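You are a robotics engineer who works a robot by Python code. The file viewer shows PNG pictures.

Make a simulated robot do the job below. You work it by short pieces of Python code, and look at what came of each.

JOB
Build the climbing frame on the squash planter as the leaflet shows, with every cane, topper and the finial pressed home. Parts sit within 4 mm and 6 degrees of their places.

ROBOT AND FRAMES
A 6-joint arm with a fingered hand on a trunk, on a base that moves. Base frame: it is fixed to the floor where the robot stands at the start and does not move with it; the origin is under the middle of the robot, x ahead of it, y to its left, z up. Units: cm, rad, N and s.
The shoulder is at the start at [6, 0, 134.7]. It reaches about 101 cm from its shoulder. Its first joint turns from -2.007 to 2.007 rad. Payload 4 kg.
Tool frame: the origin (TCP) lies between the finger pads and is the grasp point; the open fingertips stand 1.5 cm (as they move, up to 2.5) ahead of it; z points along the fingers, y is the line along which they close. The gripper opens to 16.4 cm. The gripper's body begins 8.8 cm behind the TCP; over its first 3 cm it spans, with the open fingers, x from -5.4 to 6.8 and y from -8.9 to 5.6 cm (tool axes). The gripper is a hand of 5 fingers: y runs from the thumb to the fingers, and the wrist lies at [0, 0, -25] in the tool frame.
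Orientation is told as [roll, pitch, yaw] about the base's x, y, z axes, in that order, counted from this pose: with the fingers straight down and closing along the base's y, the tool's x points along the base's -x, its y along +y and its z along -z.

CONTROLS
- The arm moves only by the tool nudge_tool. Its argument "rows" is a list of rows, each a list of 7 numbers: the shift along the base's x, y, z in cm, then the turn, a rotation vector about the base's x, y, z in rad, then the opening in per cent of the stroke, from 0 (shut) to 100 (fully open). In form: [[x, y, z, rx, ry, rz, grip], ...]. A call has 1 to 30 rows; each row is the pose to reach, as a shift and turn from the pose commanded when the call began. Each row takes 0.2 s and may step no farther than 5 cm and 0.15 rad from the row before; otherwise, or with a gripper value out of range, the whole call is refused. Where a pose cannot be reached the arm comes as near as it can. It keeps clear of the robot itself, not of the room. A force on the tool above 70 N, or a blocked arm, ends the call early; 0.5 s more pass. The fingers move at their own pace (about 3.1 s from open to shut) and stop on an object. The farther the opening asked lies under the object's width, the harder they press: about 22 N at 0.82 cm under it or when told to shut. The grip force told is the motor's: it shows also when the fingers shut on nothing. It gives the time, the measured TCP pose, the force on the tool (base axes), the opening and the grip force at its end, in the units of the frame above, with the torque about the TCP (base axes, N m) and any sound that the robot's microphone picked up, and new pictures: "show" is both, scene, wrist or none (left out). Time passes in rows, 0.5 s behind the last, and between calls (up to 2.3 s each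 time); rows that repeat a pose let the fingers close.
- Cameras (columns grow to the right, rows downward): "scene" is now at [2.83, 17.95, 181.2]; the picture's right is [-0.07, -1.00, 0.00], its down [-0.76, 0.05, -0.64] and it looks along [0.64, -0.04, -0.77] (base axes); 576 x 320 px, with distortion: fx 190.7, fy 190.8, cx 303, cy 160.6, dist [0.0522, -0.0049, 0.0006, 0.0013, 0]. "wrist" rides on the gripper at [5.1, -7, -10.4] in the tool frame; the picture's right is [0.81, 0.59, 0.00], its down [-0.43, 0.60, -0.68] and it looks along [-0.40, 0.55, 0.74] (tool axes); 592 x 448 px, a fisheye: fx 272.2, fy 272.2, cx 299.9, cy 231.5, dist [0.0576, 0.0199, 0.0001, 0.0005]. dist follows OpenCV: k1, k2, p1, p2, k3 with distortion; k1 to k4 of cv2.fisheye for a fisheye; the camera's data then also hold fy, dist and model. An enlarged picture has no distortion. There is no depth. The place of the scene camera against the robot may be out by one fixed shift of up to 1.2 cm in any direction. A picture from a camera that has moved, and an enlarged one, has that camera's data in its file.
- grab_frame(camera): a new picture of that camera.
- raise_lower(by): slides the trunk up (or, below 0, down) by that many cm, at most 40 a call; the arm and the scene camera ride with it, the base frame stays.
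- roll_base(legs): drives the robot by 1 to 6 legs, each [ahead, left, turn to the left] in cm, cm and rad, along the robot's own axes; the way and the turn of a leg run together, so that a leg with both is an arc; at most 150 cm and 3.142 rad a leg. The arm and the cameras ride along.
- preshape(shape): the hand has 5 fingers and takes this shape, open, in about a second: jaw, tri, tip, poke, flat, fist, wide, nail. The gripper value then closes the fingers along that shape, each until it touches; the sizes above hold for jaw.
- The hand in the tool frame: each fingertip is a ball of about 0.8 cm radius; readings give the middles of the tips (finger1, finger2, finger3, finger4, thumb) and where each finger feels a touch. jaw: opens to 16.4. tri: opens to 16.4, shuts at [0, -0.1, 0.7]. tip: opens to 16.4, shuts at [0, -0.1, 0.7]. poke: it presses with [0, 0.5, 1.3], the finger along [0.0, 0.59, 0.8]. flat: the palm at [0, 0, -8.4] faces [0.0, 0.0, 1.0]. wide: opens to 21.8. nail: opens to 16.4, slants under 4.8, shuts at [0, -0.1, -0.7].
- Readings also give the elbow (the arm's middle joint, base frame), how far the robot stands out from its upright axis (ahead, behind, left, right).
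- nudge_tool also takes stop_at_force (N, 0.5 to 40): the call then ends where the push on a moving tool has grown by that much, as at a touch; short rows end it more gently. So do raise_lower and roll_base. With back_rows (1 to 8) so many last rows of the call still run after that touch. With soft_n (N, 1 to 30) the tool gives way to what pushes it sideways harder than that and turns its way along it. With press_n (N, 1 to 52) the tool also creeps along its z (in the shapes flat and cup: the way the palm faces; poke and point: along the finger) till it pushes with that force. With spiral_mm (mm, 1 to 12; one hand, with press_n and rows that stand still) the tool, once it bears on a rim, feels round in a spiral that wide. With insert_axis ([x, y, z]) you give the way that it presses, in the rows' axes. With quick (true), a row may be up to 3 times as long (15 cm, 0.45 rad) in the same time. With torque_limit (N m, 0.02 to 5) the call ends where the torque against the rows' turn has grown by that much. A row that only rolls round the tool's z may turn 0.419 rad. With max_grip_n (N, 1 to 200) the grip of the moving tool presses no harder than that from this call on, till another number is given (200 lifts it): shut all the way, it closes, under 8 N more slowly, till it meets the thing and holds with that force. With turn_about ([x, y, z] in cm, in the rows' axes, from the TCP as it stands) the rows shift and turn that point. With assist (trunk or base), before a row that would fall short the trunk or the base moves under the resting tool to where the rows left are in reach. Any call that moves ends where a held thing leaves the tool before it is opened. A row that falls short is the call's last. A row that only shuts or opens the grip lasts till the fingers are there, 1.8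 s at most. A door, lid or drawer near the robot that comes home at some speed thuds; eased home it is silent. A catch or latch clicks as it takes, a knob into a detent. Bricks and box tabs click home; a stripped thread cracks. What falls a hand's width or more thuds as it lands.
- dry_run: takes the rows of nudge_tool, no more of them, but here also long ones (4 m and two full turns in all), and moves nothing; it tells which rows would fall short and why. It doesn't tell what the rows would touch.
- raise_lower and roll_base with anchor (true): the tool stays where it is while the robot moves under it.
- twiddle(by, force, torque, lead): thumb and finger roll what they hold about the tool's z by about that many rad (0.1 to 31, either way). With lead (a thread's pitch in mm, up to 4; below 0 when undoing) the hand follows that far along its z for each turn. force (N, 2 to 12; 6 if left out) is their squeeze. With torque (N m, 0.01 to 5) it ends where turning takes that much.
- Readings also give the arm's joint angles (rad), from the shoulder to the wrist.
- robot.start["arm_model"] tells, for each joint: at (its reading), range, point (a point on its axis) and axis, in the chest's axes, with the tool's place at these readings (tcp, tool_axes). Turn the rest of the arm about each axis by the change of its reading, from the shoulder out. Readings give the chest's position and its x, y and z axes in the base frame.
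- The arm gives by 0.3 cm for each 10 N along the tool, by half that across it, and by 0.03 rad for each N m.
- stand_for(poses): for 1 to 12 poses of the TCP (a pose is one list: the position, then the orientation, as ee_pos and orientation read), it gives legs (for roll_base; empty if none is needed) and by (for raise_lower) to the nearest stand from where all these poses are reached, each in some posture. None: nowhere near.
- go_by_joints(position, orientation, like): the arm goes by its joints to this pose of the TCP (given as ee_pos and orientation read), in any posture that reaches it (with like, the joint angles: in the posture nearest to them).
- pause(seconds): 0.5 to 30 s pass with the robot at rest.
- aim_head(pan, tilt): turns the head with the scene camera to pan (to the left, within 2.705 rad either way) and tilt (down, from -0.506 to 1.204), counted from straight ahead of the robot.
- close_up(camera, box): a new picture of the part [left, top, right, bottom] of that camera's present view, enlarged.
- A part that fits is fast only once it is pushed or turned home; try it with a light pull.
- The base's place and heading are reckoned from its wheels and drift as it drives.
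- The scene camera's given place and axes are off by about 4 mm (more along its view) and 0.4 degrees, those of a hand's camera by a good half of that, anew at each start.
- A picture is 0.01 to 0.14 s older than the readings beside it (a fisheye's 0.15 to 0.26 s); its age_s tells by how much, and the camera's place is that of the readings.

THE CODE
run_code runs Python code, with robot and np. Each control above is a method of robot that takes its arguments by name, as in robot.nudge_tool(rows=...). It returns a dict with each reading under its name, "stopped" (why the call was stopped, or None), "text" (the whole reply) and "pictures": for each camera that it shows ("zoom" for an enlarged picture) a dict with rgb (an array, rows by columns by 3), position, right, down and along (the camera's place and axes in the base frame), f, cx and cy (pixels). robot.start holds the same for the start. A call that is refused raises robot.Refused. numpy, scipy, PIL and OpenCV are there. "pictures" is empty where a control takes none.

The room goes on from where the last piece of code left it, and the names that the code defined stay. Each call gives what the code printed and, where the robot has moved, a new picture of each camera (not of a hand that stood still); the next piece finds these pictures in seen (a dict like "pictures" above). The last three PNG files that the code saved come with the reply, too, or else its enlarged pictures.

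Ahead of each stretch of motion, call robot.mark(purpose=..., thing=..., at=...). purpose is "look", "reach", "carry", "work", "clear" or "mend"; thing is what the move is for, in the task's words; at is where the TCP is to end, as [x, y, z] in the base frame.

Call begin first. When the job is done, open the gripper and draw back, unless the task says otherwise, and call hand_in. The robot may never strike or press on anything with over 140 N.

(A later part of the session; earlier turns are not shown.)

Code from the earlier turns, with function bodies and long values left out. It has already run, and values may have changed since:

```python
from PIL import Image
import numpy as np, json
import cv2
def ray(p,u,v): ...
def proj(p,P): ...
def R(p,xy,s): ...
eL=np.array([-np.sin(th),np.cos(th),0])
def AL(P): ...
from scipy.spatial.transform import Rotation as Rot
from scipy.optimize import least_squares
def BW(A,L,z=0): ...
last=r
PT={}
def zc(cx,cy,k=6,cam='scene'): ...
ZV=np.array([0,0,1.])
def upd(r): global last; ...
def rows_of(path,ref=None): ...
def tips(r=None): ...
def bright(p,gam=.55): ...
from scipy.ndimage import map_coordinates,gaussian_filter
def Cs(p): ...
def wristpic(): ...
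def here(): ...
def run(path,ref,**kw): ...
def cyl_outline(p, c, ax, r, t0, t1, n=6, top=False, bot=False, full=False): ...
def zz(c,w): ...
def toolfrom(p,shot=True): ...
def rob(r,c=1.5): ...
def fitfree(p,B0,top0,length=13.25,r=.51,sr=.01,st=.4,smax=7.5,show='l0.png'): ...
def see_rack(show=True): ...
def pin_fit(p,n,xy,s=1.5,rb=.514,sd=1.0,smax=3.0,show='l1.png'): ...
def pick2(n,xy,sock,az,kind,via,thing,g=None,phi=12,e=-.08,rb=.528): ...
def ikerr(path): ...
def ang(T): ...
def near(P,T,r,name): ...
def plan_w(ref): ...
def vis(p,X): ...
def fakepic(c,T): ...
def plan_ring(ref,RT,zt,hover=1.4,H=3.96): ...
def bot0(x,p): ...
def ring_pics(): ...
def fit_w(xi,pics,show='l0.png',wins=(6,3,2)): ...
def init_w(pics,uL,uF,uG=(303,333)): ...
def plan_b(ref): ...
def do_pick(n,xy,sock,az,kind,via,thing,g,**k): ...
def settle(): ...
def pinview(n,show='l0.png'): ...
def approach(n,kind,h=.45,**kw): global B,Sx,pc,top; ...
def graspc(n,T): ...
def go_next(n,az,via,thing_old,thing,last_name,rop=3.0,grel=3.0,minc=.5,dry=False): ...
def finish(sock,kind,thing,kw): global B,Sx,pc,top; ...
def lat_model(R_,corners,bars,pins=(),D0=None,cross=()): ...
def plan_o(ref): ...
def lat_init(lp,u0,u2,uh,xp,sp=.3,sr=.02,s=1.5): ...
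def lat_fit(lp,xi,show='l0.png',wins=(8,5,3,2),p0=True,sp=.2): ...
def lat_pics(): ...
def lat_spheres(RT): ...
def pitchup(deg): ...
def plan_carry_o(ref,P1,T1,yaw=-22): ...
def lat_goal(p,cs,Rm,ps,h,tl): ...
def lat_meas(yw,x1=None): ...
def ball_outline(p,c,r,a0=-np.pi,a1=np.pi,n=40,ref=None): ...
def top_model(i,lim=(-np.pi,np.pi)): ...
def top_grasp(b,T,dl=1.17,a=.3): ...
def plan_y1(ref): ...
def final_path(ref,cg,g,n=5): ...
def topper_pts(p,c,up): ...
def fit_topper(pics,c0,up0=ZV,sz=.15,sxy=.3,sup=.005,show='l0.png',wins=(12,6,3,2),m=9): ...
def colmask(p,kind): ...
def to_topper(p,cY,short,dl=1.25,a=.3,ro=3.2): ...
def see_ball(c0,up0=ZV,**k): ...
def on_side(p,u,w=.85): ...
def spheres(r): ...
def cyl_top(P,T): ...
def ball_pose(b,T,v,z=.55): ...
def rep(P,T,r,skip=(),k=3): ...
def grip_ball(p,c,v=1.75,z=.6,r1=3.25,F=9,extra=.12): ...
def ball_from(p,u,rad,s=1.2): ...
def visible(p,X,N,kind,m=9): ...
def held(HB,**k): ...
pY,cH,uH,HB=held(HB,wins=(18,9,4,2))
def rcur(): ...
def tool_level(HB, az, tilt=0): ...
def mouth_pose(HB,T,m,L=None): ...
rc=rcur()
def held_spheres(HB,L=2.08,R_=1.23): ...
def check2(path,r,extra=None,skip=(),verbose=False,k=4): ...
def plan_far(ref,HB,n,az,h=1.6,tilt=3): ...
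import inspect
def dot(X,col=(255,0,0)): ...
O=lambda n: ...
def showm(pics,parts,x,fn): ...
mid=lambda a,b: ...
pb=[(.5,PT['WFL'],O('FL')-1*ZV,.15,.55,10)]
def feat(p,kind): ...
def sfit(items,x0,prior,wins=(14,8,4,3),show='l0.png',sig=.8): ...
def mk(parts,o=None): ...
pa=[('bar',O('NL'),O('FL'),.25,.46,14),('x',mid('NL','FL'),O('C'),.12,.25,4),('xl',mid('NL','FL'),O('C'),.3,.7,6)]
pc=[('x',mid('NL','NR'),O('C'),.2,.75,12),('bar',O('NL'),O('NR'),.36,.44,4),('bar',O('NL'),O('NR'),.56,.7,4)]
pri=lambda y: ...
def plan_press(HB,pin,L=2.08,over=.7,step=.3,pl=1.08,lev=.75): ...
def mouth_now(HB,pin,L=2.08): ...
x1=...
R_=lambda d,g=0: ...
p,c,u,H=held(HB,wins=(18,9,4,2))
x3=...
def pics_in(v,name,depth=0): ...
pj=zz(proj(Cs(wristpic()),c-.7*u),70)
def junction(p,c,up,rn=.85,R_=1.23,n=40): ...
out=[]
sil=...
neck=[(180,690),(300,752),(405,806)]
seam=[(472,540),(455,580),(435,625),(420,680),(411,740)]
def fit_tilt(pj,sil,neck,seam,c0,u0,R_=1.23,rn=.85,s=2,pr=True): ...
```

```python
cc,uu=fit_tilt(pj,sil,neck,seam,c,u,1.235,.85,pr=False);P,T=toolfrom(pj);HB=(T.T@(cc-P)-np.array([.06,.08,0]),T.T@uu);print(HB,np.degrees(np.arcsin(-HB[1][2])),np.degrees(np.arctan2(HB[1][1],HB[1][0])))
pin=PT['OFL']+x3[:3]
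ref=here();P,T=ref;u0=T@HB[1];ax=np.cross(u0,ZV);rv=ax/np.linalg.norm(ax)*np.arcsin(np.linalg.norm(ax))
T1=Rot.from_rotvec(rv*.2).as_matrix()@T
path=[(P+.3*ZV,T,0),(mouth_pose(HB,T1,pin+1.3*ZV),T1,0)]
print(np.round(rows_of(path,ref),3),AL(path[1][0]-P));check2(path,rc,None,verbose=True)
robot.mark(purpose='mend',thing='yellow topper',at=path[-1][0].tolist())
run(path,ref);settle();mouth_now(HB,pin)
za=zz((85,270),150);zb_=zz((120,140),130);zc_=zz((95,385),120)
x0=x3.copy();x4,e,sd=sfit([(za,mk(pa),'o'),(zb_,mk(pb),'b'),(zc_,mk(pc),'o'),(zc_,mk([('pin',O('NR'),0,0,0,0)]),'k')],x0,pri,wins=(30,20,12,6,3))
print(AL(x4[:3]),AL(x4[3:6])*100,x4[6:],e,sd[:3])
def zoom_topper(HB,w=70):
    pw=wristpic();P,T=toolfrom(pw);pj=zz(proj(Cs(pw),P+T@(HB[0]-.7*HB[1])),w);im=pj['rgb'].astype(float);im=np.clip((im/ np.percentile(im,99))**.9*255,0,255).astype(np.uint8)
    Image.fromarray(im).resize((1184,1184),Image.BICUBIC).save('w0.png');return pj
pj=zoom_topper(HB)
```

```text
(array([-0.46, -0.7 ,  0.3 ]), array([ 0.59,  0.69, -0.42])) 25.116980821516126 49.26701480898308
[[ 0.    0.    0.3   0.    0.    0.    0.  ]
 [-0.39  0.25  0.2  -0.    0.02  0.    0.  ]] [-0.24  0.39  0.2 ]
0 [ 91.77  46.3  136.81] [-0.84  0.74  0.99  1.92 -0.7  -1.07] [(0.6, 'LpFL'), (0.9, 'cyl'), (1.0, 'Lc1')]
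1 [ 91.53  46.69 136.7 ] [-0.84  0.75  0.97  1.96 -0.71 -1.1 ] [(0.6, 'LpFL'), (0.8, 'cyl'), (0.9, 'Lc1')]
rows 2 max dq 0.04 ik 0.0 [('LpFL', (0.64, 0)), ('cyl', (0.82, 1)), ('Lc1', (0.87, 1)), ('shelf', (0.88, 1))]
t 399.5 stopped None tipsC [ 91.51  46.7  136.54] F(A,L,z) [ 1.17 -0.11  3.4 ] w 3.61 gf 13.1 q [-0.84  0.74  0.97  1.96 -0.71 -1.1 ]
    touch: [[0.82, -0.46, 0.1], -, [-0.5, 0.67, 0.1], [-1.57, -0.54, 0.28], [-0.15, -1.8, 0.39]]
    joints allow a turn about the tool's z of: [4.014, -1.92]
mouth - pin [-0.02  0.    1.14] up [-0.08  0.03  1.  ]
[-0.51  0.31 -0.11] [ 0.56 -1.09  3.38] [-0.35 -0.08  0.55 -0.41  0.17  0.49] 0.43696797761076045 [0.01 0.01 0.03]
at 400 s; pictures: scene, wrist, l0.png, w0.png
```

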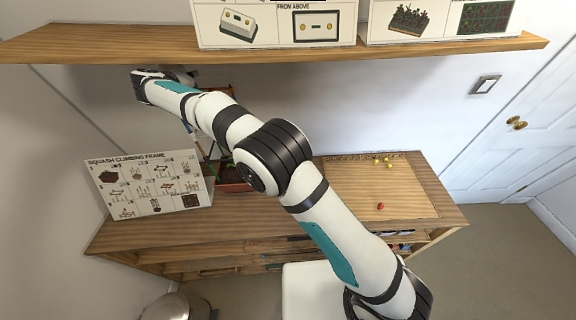

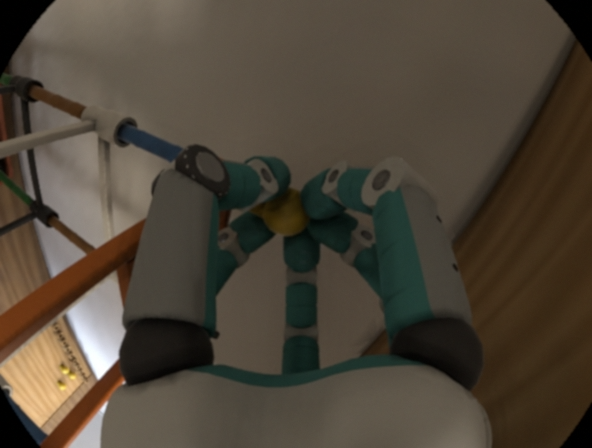

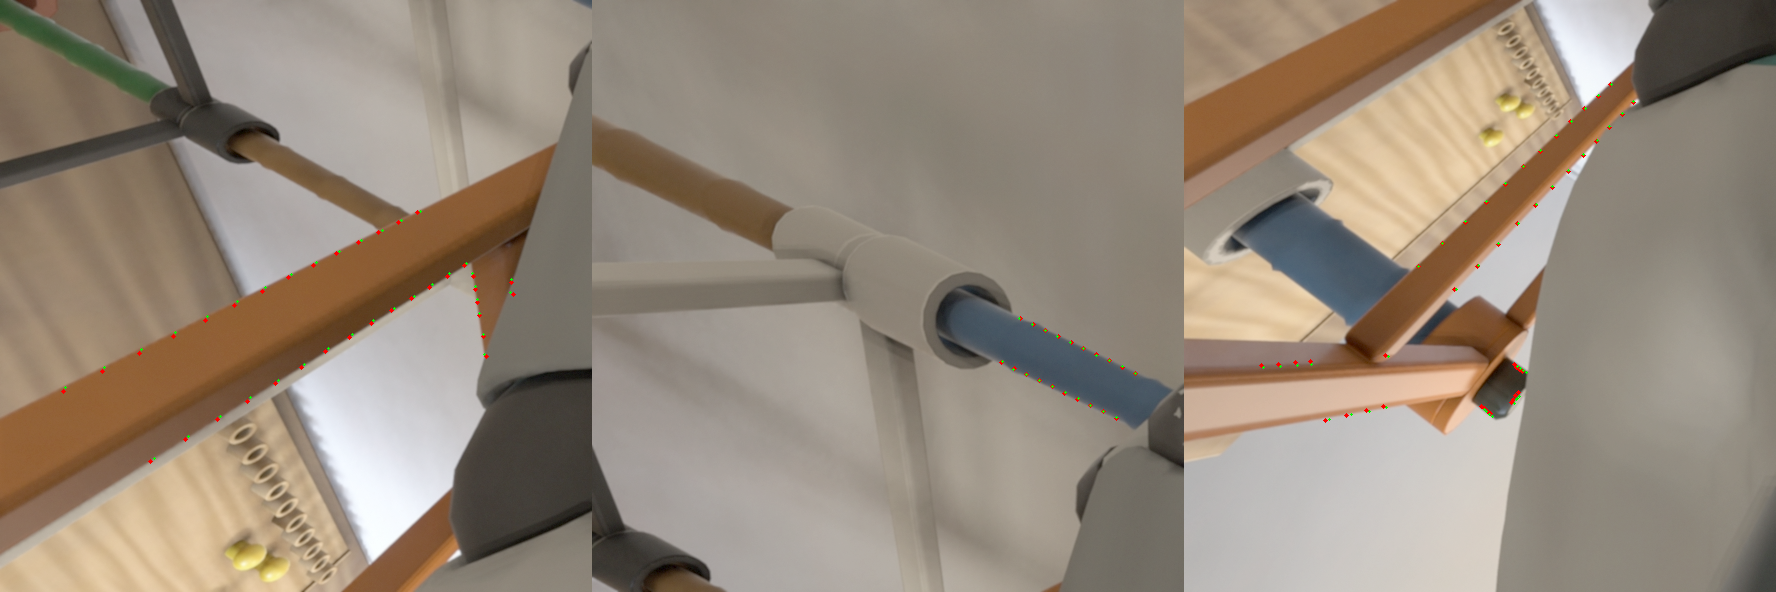

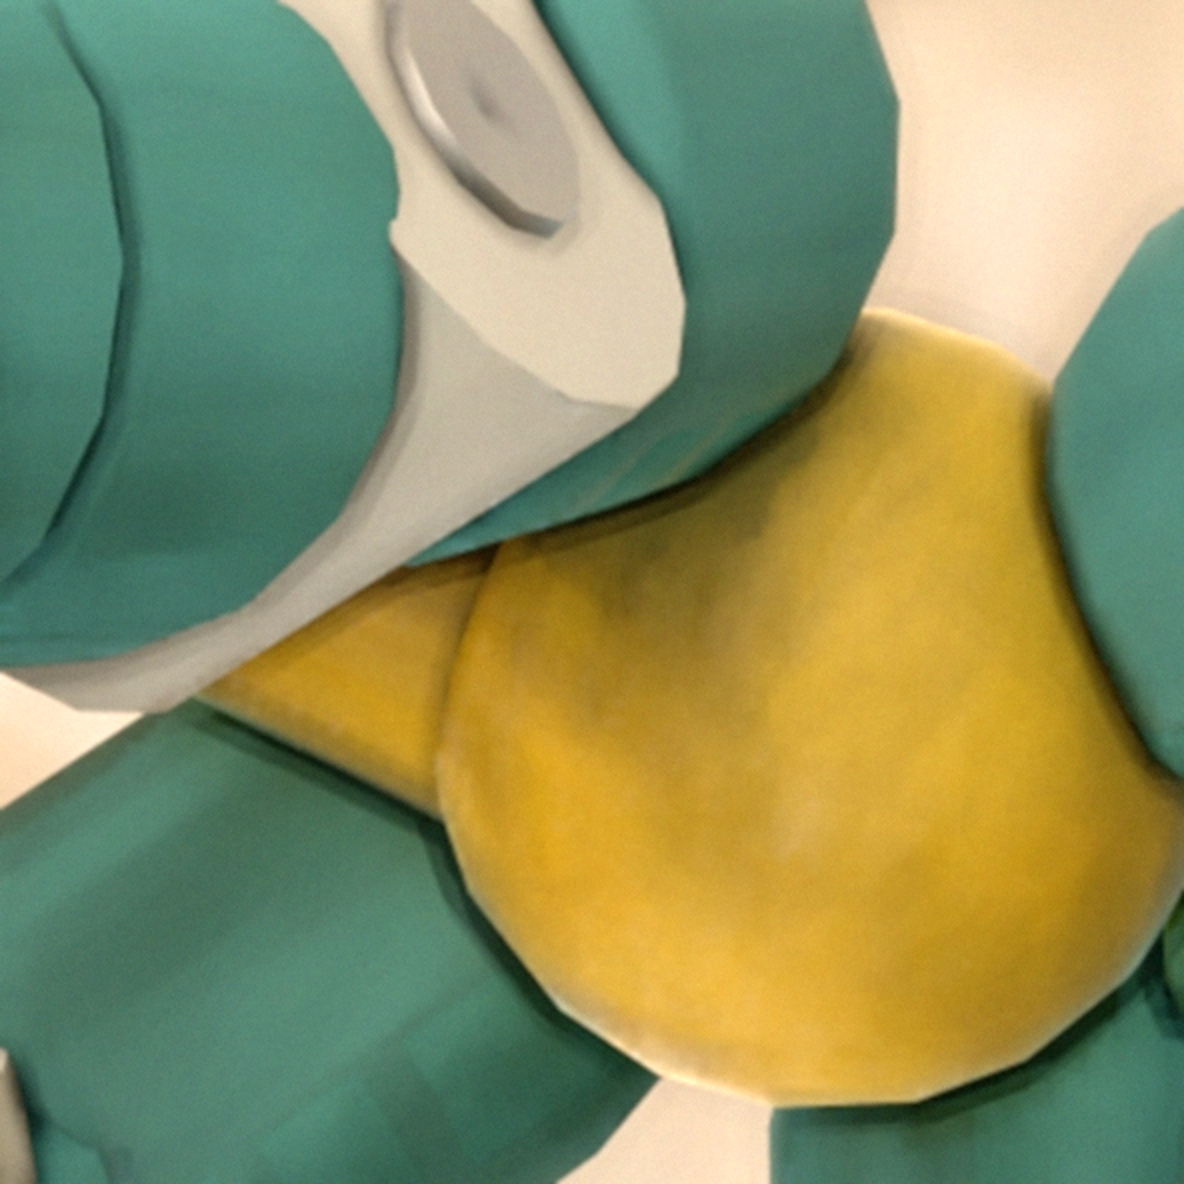

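```python
pin0=PT['OFL']+BW(.08,.06,-.17)
ref=here();P,T=ref;T1=Rot.from_rotvec(-rv*.2).as_matrix()@T
P1=mouth_pose(HB,T1,pin0+1.7*ZV)
path=[(P+.6*ZV+.2*(P1-P)*np.array([1,1,0]),T1,0),(P1,T1,0)]
print(np.round(rows_of(path,ref),3),AL(path[1][0]-P));check2(path,rc,None,verbose=True)
run(path,ref);settle();mouth_now(HB,pin0);print(last['mean_force'] if 'mean_force' in last else last['text'])
za=zz((85,270),150);zb_=zz((120,140),130);zc_=zz((95,385),120)
x0=x1.copy();x4,e,sd=sfit([(za,mk(pa),'o'),(zb_,mk(pb),'b'),(zc_,mk(pc),'o'),(zc_,mk([('pin',O('NR'),0,0,0,0)]),'k')],x0,pri,wins=(30,20,12,6,3))
print(AL(x4[:3]),AL(x4[3:6])*100,x4[6:],e,sd[:3])
pj=zoom_topper(HB)
```

```text
[[ 0.06  0.04  0.6   0.   -0.02 -0.    0.  ]
 [ 0.29  0.21  0.62  0.   -0.02 -0.    0.  ]] [0.35 0.06 0.62]
0 [ 91.57  46.71 137.08] [-0.84  0.75  0.97  1.93 -0.72 -1.1 ] [(0.6, 'cyl'), (0.9, 'shelf'), (1.0, 'LpFL')]
1 [ 91.85  46.76 137.1 ] [-0.84  0.76  0.95  1.94 -0.72 -1.11] [(0.6, 'cyl'), (0.7, 'shelf'), (0.9, 'LpFL')]
rows 2 max dq 0.02 ik 0.0 [('cyl', (0.6, 1)), ('shelf', (0.7, 1)), ('LpFL', (0.95, 1)), ('Lc1', (1.19, 0))]
t 400.9 stopped None tipsC [ 91.96  46.8  137.08] F(A,L,z) [ 0.27 -0.13 -0.3 ] w 3.59 gf 8.5 q [-0.84  0.75  0.96  1.95 -0.71 -1.11]
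    touch: [[0.64, -0.57, 0.1], -, [-0.67, 0.53, 0.24], [-1.72, -0.7, 0.39], [-0.21, -1.89, 0.53]]
    joints allow a turn about the tool's z of: [4.014, -1.92]
mouth - pin [0.11 0.05 1.69] up [-0.1   0.03  0.99]
t: 401.4
ee_pos: [62.31, 81.47, 137.33]
orientation: [1.14, 0.614, -1.25]
contact_force: [-1.4, 0.3, -0.6]
mean force: [0.04, -0.06, -0.55]
ft_torque: [-0.02, -0.01, 0.03]
grip_width: 3.54
gripper_force: 8.8
shape: jaw
fingertips: [[1.33, -0.39, -0.06], [0.87, 1.15, 0.1], [-0.89, 1.24, -0.09], [-2.19, -0.58, 0.46], [0.02, -2.43, 0.64]]
touch: [[0.74, -0.54, 0.14], -, [-0.72, 0.5, 0.21], [-1.69, -0.76, 0.38], [-0.21, -1.87, 0.55]]
joint angles: [-0.838, 0.752, 0.0, 0.958, 1.946, -0.712, -1.107]
elbow: [31.47, 29.03, 147.65]
trunk travel left (down, up): [-77.6, 21.4]
robot x, y, heading: [18.1, 0.7, 0.445]
stands out: [76.3, 33.8, 63.4, 30.8]
chest position: [18.36, 1.08, 124.7]
chest axes: [[0.9018, 0.4322, -0.0015], [-0.4322, 0.9018, -0.0028], [0.0001, 0.0031, 1.0]]
head pan, tilt: [-0.07, 0.871]
[-0.19  0.17 -0.1 ] [0.54 0.05 1.23] [-0.36  0.26  0.41 -0.41  0.3   0.38] 0.23609992352314488 [0.01 0.01 0.03]
at 401 s; pictures: scene, wrist, l0.png, w0.png
```

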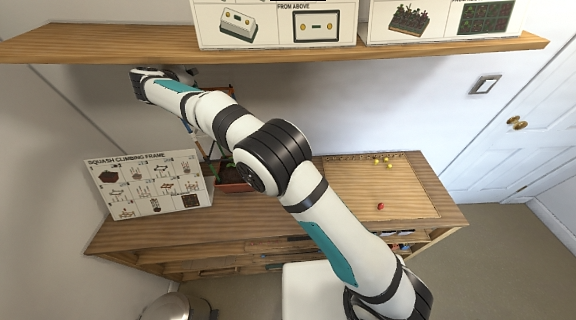

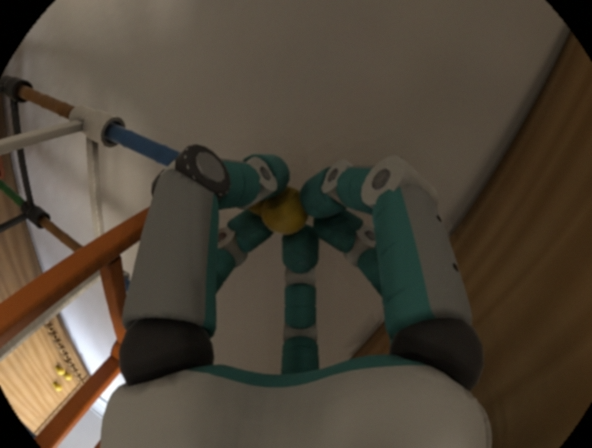

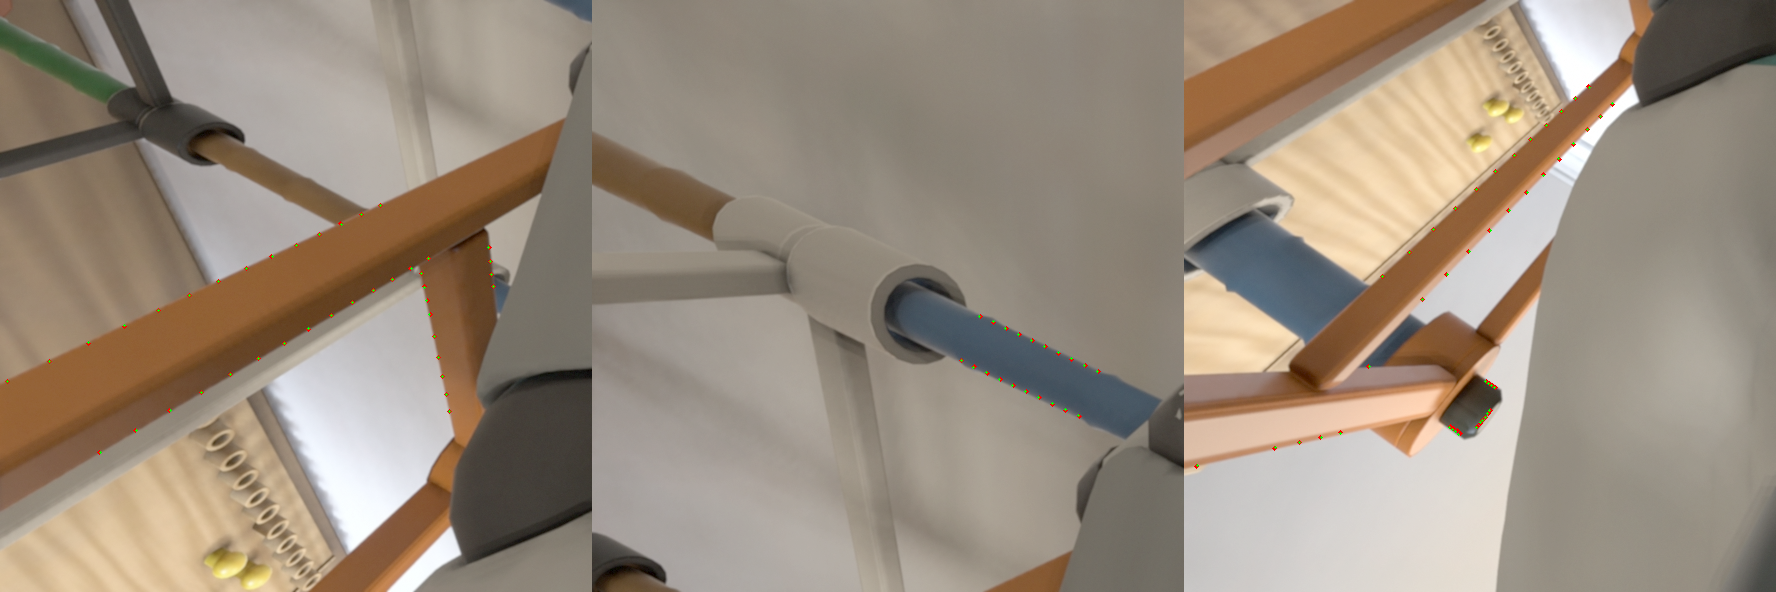

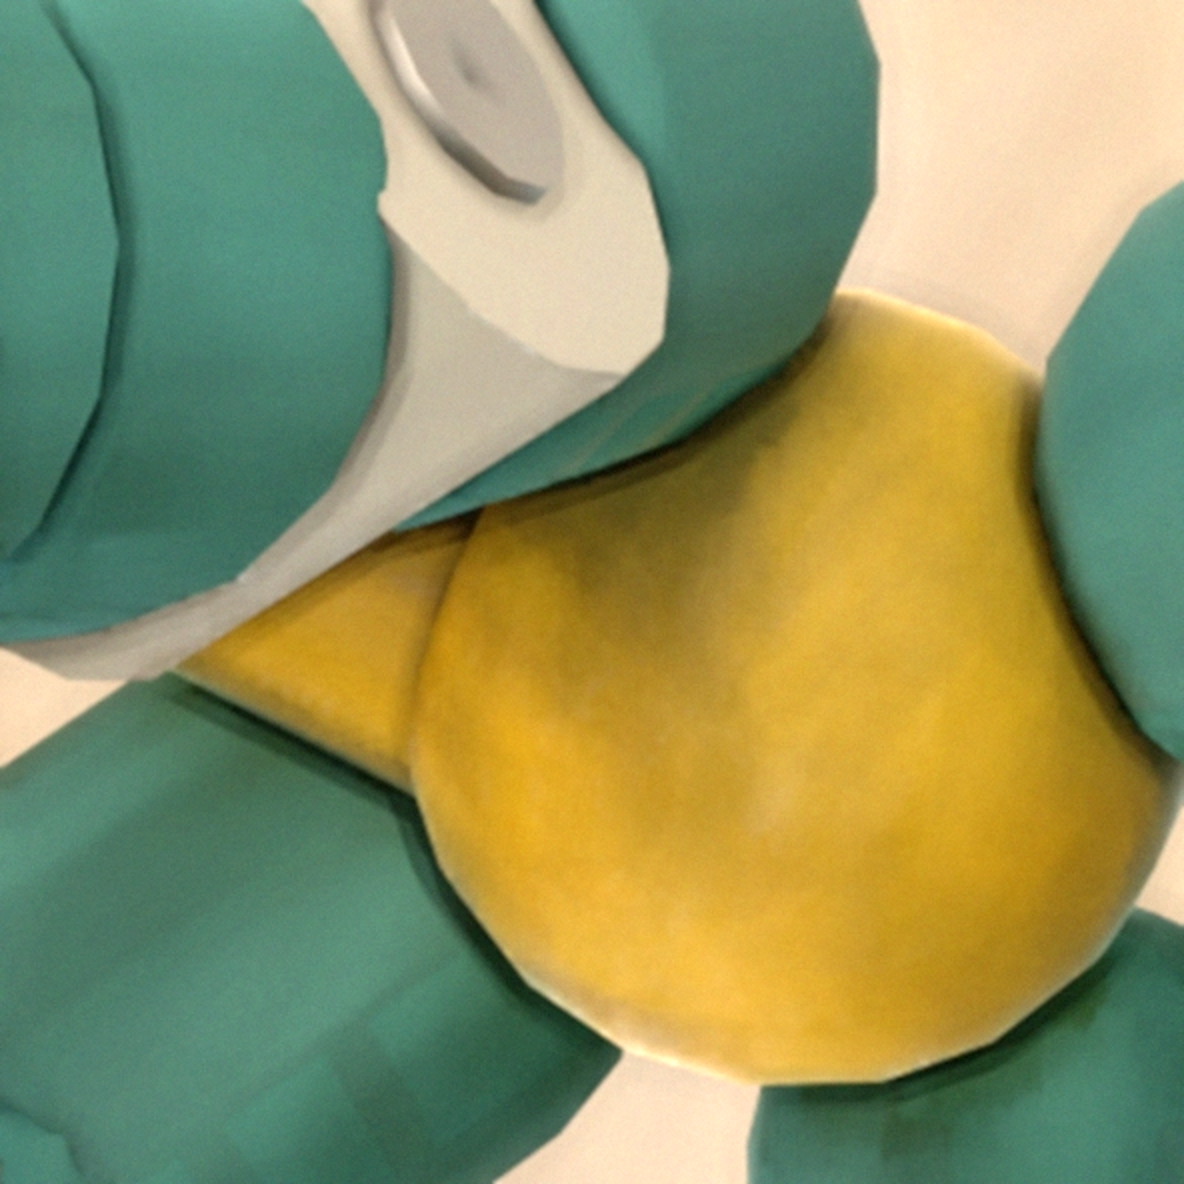

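```python
def fit_full(pj,c0,u0,R_=1.235,rn=.85,show='l1.png',wins=(16,8,4,3),seamwin=None):
    I=cv2.GaussianBlur(pj['rgb'].astype(np.float32),(0,0),1.0);im=(I/255.)**.6;Lr=np.log(cv2.GaussianBlur(pj['rgb'][...,:2].astype(np.float32).sum(-1),(0,0),1.3)+3)
    Y=colmask(pj,'y');Tm=colmask(pj,'t');Hh,W=Y.shape
    at=lambda A,u:A[np.clip(u[:,1].round().astype(int),0,Hh-1),np.clip(u[:,0].round().astype(int),0,W-1)]
    e1=np.cross(u0,eL);e1/=np.linalg.norm(e1);e2=np.cross(u0,e1);U_=lambda x:(lambda v:v/np.linalg.norm(v))(u0+x[3]*e1+x[4]*e2)
    o=pj['position'];x=np.r_[c0,0,0]
    for win in wins:
        c,u=x[:3],U_(x);E={}
        X,N=ball_outline(pj,c,R_,n=120,ref=u);k=visible(pj,X,N,'y',win+5)&(N@u>-.62)
        Xn,Nn=cyl_outline(pj,c-2.08*u,u,rn,0,1.2,n=16);kn=visible(pj,Xn,Nn,'y',win+5)
        for nm,(X,N) in dict(s=(X[k],N[k]),n=(Xn[kn],Nn[kn])).items():
            uv=proj(pj,X).reshape(-1,2);n2=proj(pj,X+.01*N).reshape(-1,2)-uv;n2/=np.linalg.norm(n2,axis=1)[:,None]
            t=np.arange(-win,win+.01,.25);pts=uv[:,None]+t[None,:,None]*n2[:,None]
            pr=np.stack([map_coordinates(im[...,j],[pts[...,1],pts[...,0]],order=1,mode='nearest') for j in range(3)],-1)
            dg=np.gradient(pr,axis=1);ch=dg-dg.mean(-1,keepdims=True);gm=np.sqrt((dg**2).sum(-1)+8*(ch**2).sum(-1))
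            e=uv+t[(gm*np.exp(-.3*(t/win)**2)).argmax(1)][:,None]*n2;ok=(uv>4).all(1)&(uv<W-5).all(1);E[nm]=e[ok]
        J=proj(pj,junction(pj,c,u,rn,R_,60));tn=np.gradient(J,axis=0);tn/=np.linalg.norm(tn,axis=1)[:,None];n2=np.c_[tn[:,1],-tn[:,0]];n2*=np.sign(((proj(pj,c-2*u)-proj(pj,c))*n2).sum(1))[:,None]
        ws=max(win,seamwin or 0) if win>=8 else win+1;ok=at(Y,J)&at(Y,J+(ws+3)*n2)&at(Y,J+12*tn)&at(Y,J-12*tn)&~at(Tm,J+(ws+3)*n2);ok[:8]=ok[-8:]=False
        t=np.arange(-ws-4,ws+4.01,.25);pts=J[ok][:,None]+t[None,:,None]*n2[ok][:,None];pr=map_coordinates(Lr,[pts[...,1],pts[...,0]],order=1,mode='nearest')
        rid=(pr[:,:-32]+pr[:,32:])/2-pr[:,16:-16];E['j']=J[ok]+(t[16:-16][rid.argmax(1)]-.8)[:,None]*n2[ok]
        Ds=np.array([ray(pj,*a)[1] for a in E['s']]);Dn=np.array([ray(pj,*a)[1] for a in E['n']]).reshape(-1,3)
        def raw(y):
            c=y[:3];u=U_(y);v=c-o;r1=np.linalg.norm(np.cross(Ds,v),axis=1)-R_;n=np.cross(Dn,u);r2=np.abs(n@v)/np.linalg.norm(n,axis=1)-rn
            J=proj(pj,junction(pj,c,u,rn,R_,300));kk=np.linalg.norm(v)/pj['f'];r3=[]
            for a in E['j']:
                i=min(np.linalg.norm(J-a,axis=1).argmin(),298);t=J[i+1]-J[i];t/=np.linalg.norm(t);r3.append((t[0]*(a-J[i])[1]-t[1]*(a-J[i])[0])*kk)
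            return np.r_[r1,r2,r3]
        x=least_squares(lambda y:np.r_[rob(raw(y)*100,max(1.,win/5)),(y[:3]-c0)/.5,y[3:]/.3],x,x_scale='jac').x
    c,u=x[:3],U_(x);img=np.array(Image.fromarray(np.clip(pj['rgb']/np.percentile(pj['rgb'],99)*255,0,255).astype(np.uint8)).resize((888,888),Image.BICUBIC))
    for nm,col in(('s',(255,0,0)),('n',(255,0,255)),('j',(0,0,255))):
        for a in E[nm]: cv2.circle(img,tuple(np.round((a+.5)*1.5-.5).astype(int).tolist()),2,col,-1)
    for a in proj(pj,junction(pj,c,u,rn,R_,60)): cv2.circle(img,tuple(np.round((a+.5)*1.5-.5).astype(int).tolist()),1,(0,255,0),-1)
    Image.fromarray(img).save(show);P,T=toolfrom(pj);H=(T.T@(c-P),T.T@u)
    print('n',{k:len(v) for k,v in E.items()},'res',np.median(np.abs(raw(x))).round(4),'up',AL(u),'H',H,'level phi',np.degrees(np.arcsin(-H[1][2])).round(1),'roll',np.degrees(np.arctan2(H[1][1],H[1][0])).round(1))
    return c,u,H
P,T=toolfrom(pj);c,u,H=fit_full(pj,P+T@HB[0],T@HB[1]);print('mouth - pin',AL(c-2.08*u-PT['OFL']-x4[:3]))
PY,TY_=toolfrom(pY);cy,uy,Hy=fit_full(pY,PY+TY_@np.array([-.56,-.85,.19]),TY_@HB[1],show='l2.png',wins=(10,6,4,3));print(ang(TY_))
```

```text
n {'s': 56, 'n': 14, 'j': 20} res 0.0032 up [-0.09  0.02  1.  ] H (array([-0.44, -0.72,  0.31]), array([ 0.58,  0.69, -0.42])) level phi 25.1 roll 50.1
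mouth - pin [ 0.25 -0.02  1.62]
n {'s': 47, 'n': 15, 'j': 20} res 0.0031 up [-0.02  0.17  0.99] H (array([-0.53, -0.89,  0.14]), array([ 0.64,  0.62, -0.45])) level phi 26.8 roll 43.9
(np.float64(24.1), np.float64(-12.2))
at 401 s; pictures: l1.png, l2.png
```

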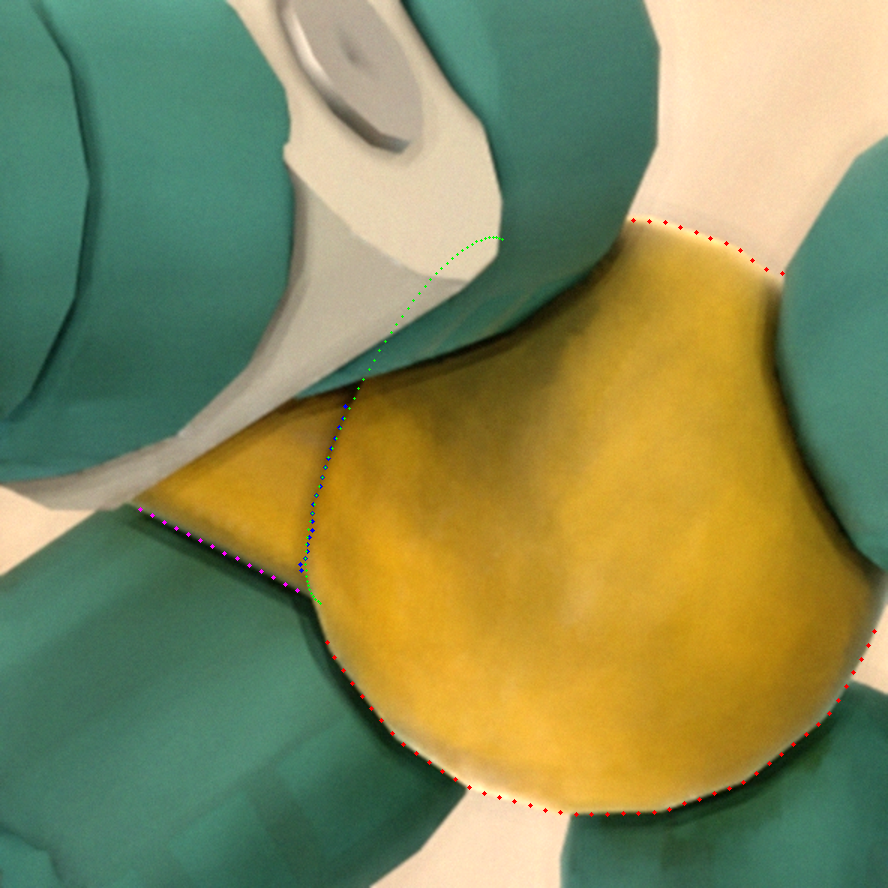

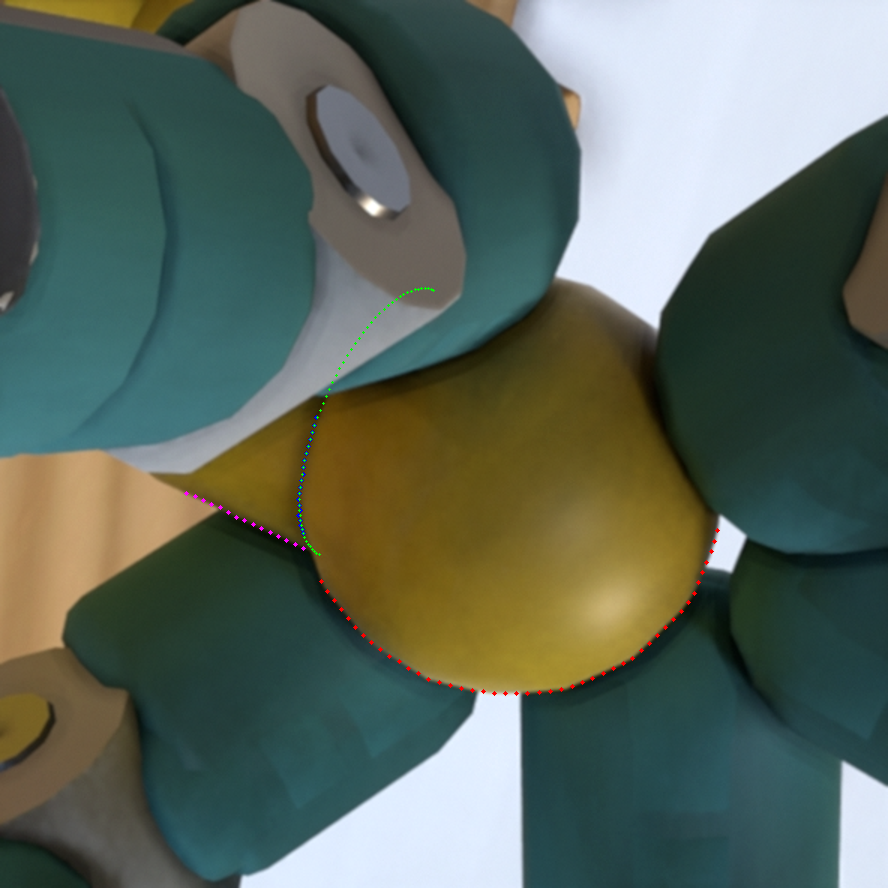

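```python
HB=H;pin=PT['OFL']+x4[:3]
def level_rv(u0): ax=np.cross(u0,ZV);return ax/np.linalg.norm(ax)*np.arcsin(np.linalg.norm(ax))
ref=toolfrom(pj);P,T=ref;rv=level_rv(T@HB[1]);T1=Rot.from_rotvec(rv*.3).as_matrix()@T
path=[(mouth_pose(HB,T1,pin+1.36*ZV),T1,0)]
print(np.round(rows_of(path,ref),3),AL(path[0][0]-P));check2(path,rc,None,verbose=True)
robot.mark(purpose='work',thing='yellow topper',at=(path[-1][0]-1.4*ZV).tolist())
run(path,ref);settle();mouth_now(HB,pin);print(last['mean_force'] if 'mean_force' in last else last['text'].split('\n')[4])
def measFL(x0,HB):
    za=zz((85,270),150);zb_=zz((120,140),130);zc_=zz((95,385),120)
    x4,e,sd=sfit([(za,mk(pa),'o'),(zb_,mk(pb),'b'),(zc_,mk(pc),'o'),(zc_,mk([('pin',O('NR'),0,0,0,0)]),'k')],x0,lambda y:np.r_[(y[:3]-x0[:3])/.3,y[3:6]/.01,(y[6:]-np.array([-.4,.25,.41,-.42,.3,.38]))/.02],wins=(20,12,6,3))
    print(AL(x4[:3]),AL(x4[3:6])*100,x4[6:],e)
    pj=zoom_topper(HB);P,T=toolfrom(pj);c,u,H=fit_full(pj,P+T@HB[0],T@HB[1]);print('mouth - pin',AL(c-2.08*u-PT['OFL']-x4[:3]));return x4,pj,H
x5,pj,H=measFL(x4,HB)
```

```text
[[-0.15 -0.07 -0.26 -0.01  0.03 -0.    0.  ]] [-0.17  0.   -0.26]
0 [ 91.67  46.78 136.82] [-0.84  0.76  0.94  2.   -0.72 -1.14] [(0.4, 'shelf'), (0.5, 'cyl'), (0.7, 'LpFL')]
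rows 1 max dq 0.05 ik 0.0 [('shelf', (0.43, 0)), ('cyl', (0.55, 0)), ('LpFL', (0.69, 0)), ('Lc1', (1.12, 0))]
t 401.9 stopped None tipsC [ 91.78  46.85 136.77] F(A,L,z) [-0.19  0.76 -0.4 ] w 3.54 gf 9.0 q [-0.84  0.75  0.95  1.99 -0.72 -1.13]
    touch: [[0.67, -0.47, 0.09], -, [-0.75, 0.49, 0.16], [-1.75, -0.72, 0.45], [-0.2, -1.93, 0.49]]
    joints allow a turn about the tool's z of: [4.014, -1.745]
mouth - pin [0.11 0.08 1.31] up [-0.06  0.01  1.  ]
mean force: [-0.09, 0.18, -0.5]
[-0.13  0.07 -0.2 ] [ 0.59 -0.2   1.2 ] [-0.38  0.25  0.41 -0.43  0.3   0.38] 0.3047570439140746
n {'s': 57, 'n': 14, 'j': 20} res 0.0031 up [-0.07  0.01  1.  ] H (array([-0.44, -0.72,  0.32]), array([ 0.58,  0.69, -0.43])) level phi 25.2 roll 49.9
mouth - pin [0.   0.07 1.29]
at 402 s; pictures: scene, wrist, l0.png, w0.png, l1.png
```

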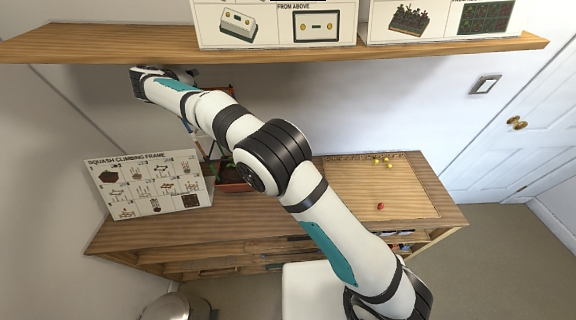

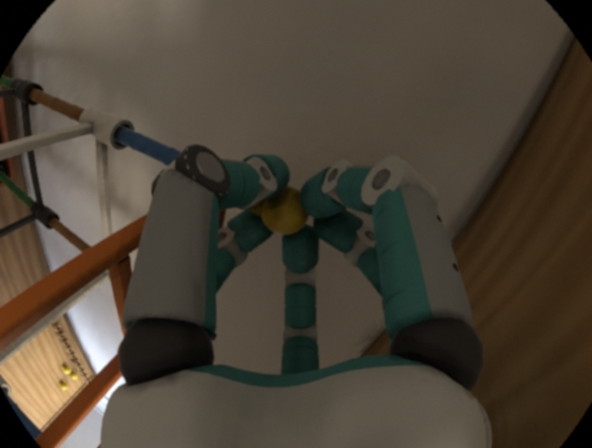

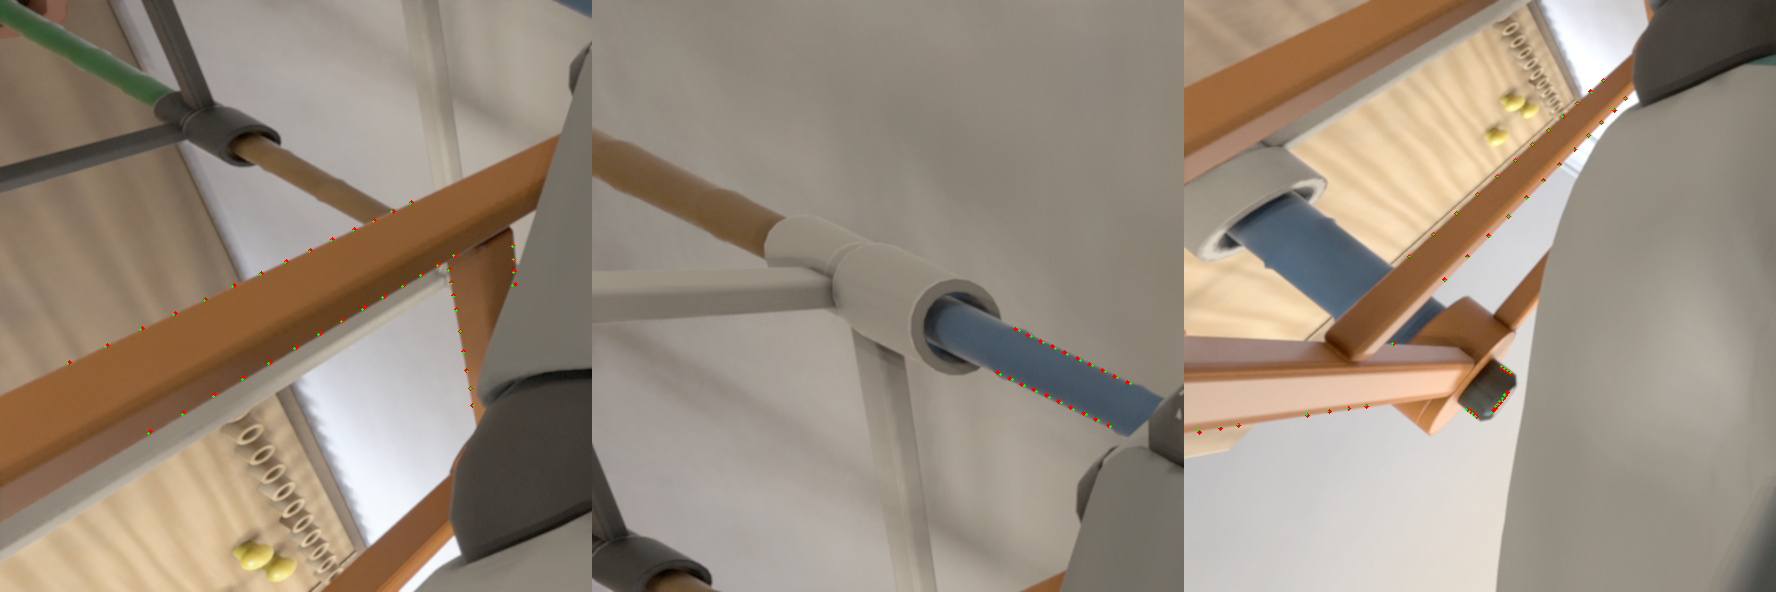

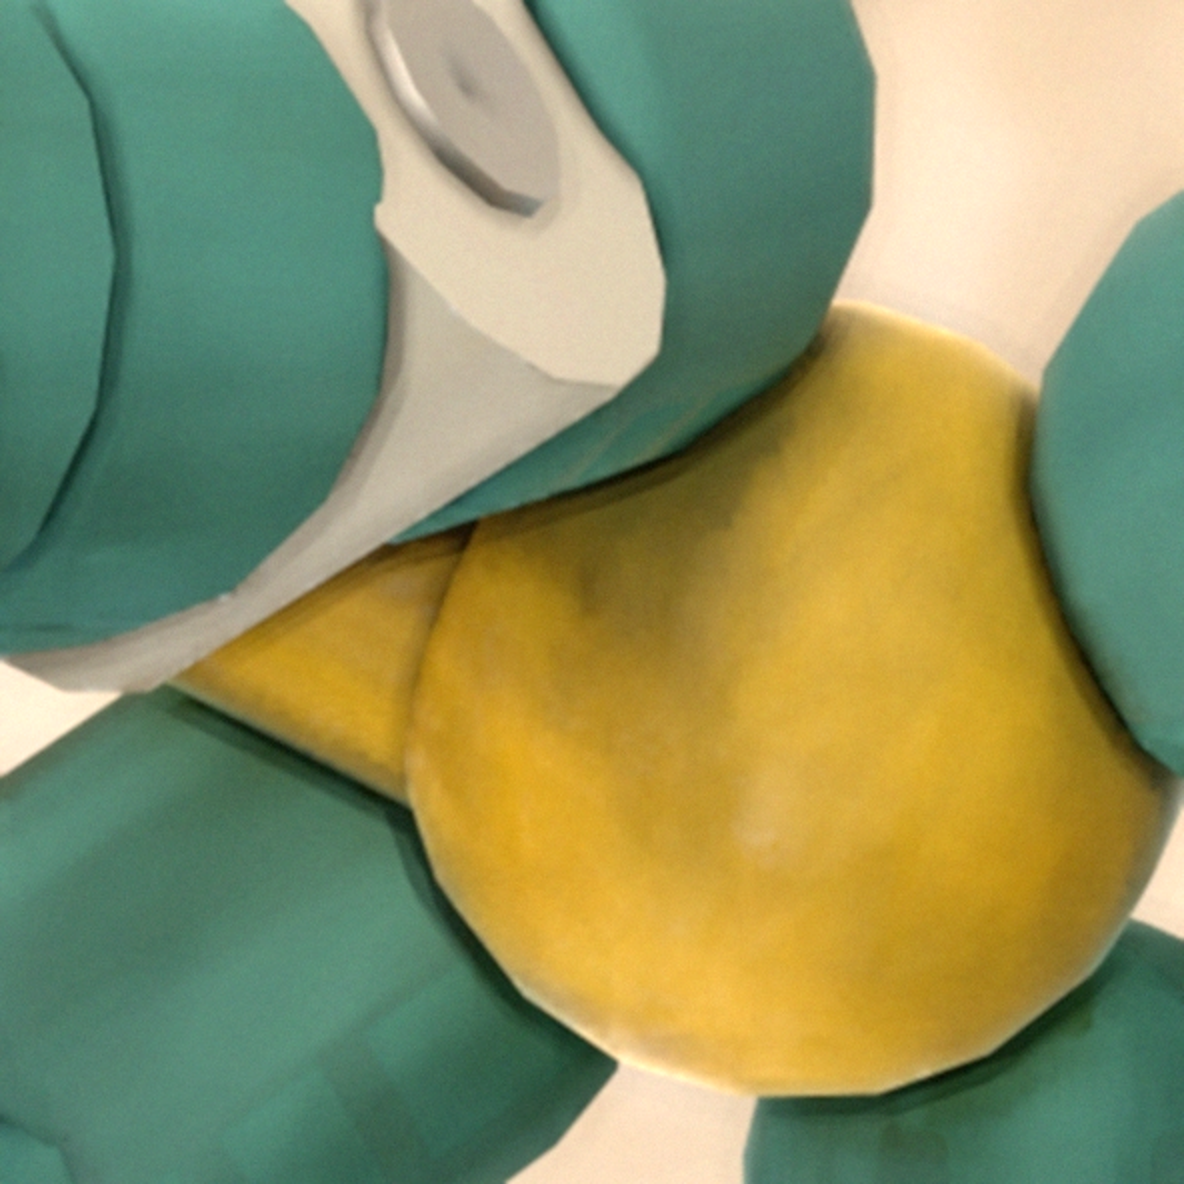

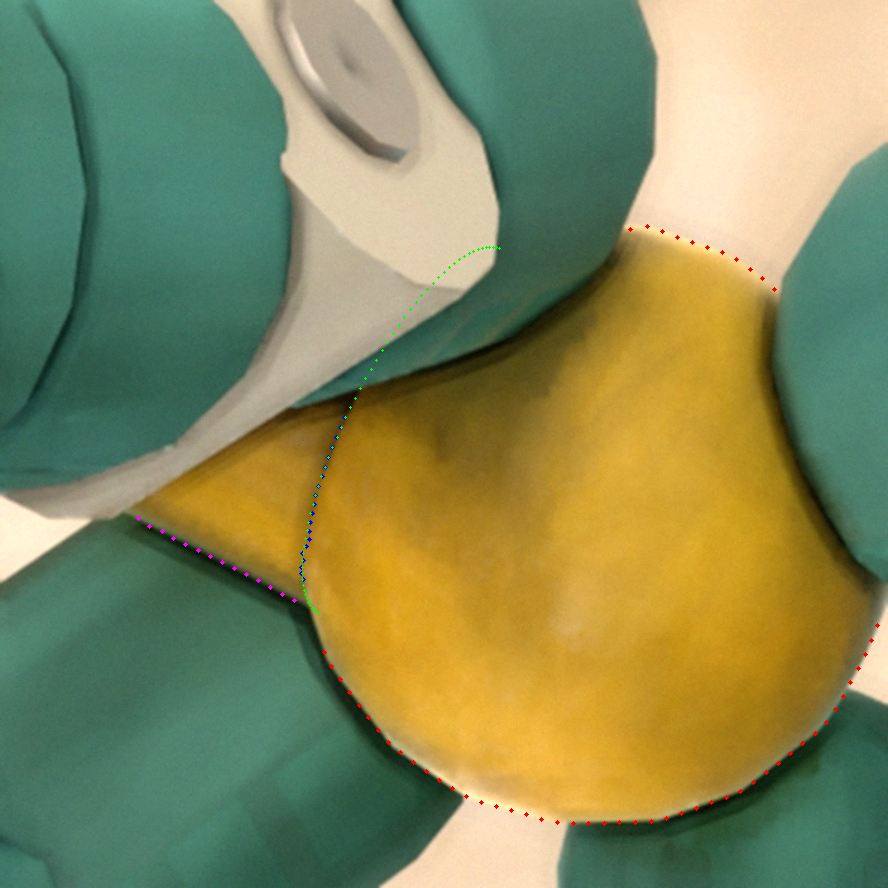

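```python
HB=H;pin=PT['OFL']+x5[:3]
ref=toolfrom(pj);P,T=ref;rv=level_rv(T@HB[1]);path=[]
for h in np.arange(1.05,-.8,-.25):
    T1=Rot.from_rotvec(rv*min(.8,.75*(1.29-h)/1.29)).as_matrix()@T;path.append((mouth_pose(HB,T1,pin+h*ZV+.04*eL),T1,0))
check2(path[:5],rc,None,verbose=True)
r=run(path,ref,stop_at_force=7);mouth_now(HB,pin);tips()
```

```text
0 [ 91.74  46.72 136.41] [-0.84  0.76  0.95  2.01 -0.71 -1.14] [(0.4, 'LpFL'), (0.6, 'shelf'), (0.8, 'Lc1')]
1 [ 91.77  46.71 136.16] [-0.83  0.76  0.94  2.02 -0.71 -1.15] [(0.2, 'LpFL'), (0.6, 'Lc1'), (0.6, 'shelf')]
2 [ 91.79  46.71 135.9 ] [-0.83  0.77  0.94  2.04 -0.71 -1.16] [(0.1, 'LpFL'), (0.5, 'Lc1'), (0.6, 'Lb2')]
3 [ 91.82  46.7  135.65] [-0.83  0.77  0.94  2.05 -0.71 -1.17] [(0.0, 'LpFL'), (0.3, 'Lb2'), (0.3, 'Lc1')]
4 [ 91.84  46.7  135.39] [-0.83  0.77  0.93  2.07 -0.71 -1.18] [(-0.0, 'LpFL'), (0.1, 'Lb2'), (0.2, 'Lc1')]
rows 5 max dq 0.02 ik 0.0 [('LpFL', (-0.04, 4)), ('Lb2', (0.08, 4)), ('Lc1', (0.19, 4)), ('LsFL', (0.22, 4))]
t 403.9 stopped stopped in row 5: the force on the tool changed by as much as was asked; the commanded pose now lies on the row's line, as far along as the tool got tipsC [ 91.75  46.71 136.37] F(A,L,z) [-1.56 -0.03  2.3 ] w 3.6 gf 13.3 q [-0.83  0.76  0.94  2.05 -0.72 -1.18]
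    touch: [[0.79, -0.44, 0.0], -, [-0.47, 0.77, 0.05], [-1.6, -0.62, 0.32], [-0.16, -1.76, 0.4]]
    joints allow a turn about the tool's z of: [4.189, -1.745]
    stopped in row 5: the force on the tool changed by as much as was asked; the commanded pose now lies on the row's line, as far along as the tool got
mouth - pin [-0.05  0.03  1.02] up [-0.03  0.01  1.  ]
r [1.28 1.28 1.38 2.17 2.38] rel(A,L,z) [array([-0.63,  1.07,  0.82]), array([-0.14, -0.07,  1.45]), array([-0.31, -1.35,  0.75]), array([-0.69, -1.49, -1.44]), array([-1.13,  1.33, -1.63])]
at 404 s; pictures: scene, wrist
```

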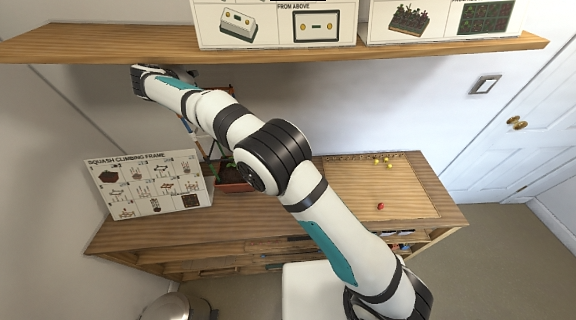

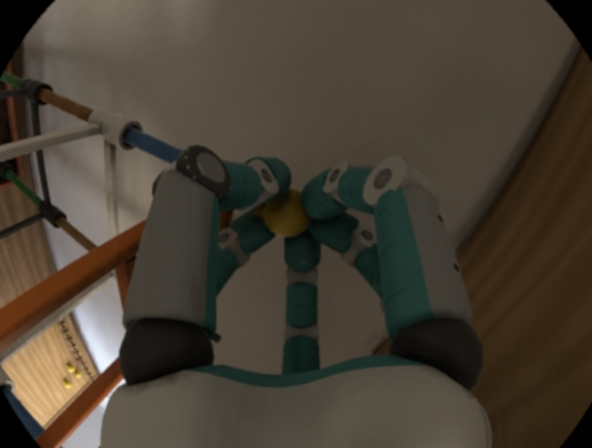

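```python
r=upd(robot.pause(seconds=.6));print([l for l in r['text'].split('\n') if 'force' in l or 'torque' in l])
x6,pj,H=measFL(x5,HB)
sc=Cs(robot.grab_frame(camera='scene')['pictures']['scene'])
z=zc(150,182,4);Image.fromarray(z['rgb']).resize((1728,960),Image.BICUBIC).save('s.png')
```

```text
['contact_force: [-0.3, 0.1, 2.0]', 'mean force: [-0.11, 0.43, 2.58]', 'ft_torque: [-0.02, 0.01, -0.01]', 'gripper_force: 12.8']
[-0.03 -0.01 -0.09] [0.45 0.15 0.98] [-0.38  0.25  0.41 -0.42  0.3   0.38] 0.32912866758301884
n {'s': 66, 'n': 17, 'j': 22} res 0.0042 up [-0.6   0.4   0.69] H (array([-0.37, -0.61,  0.23]), array([ 0.64,  0.01, -0.77])) level phi 50.2 roll 1.3
mouth - pin [ 1.04 -0.79  1.71]
at 405 s; pictures: scene, wrist, w0.png, l1.png, s.png
```

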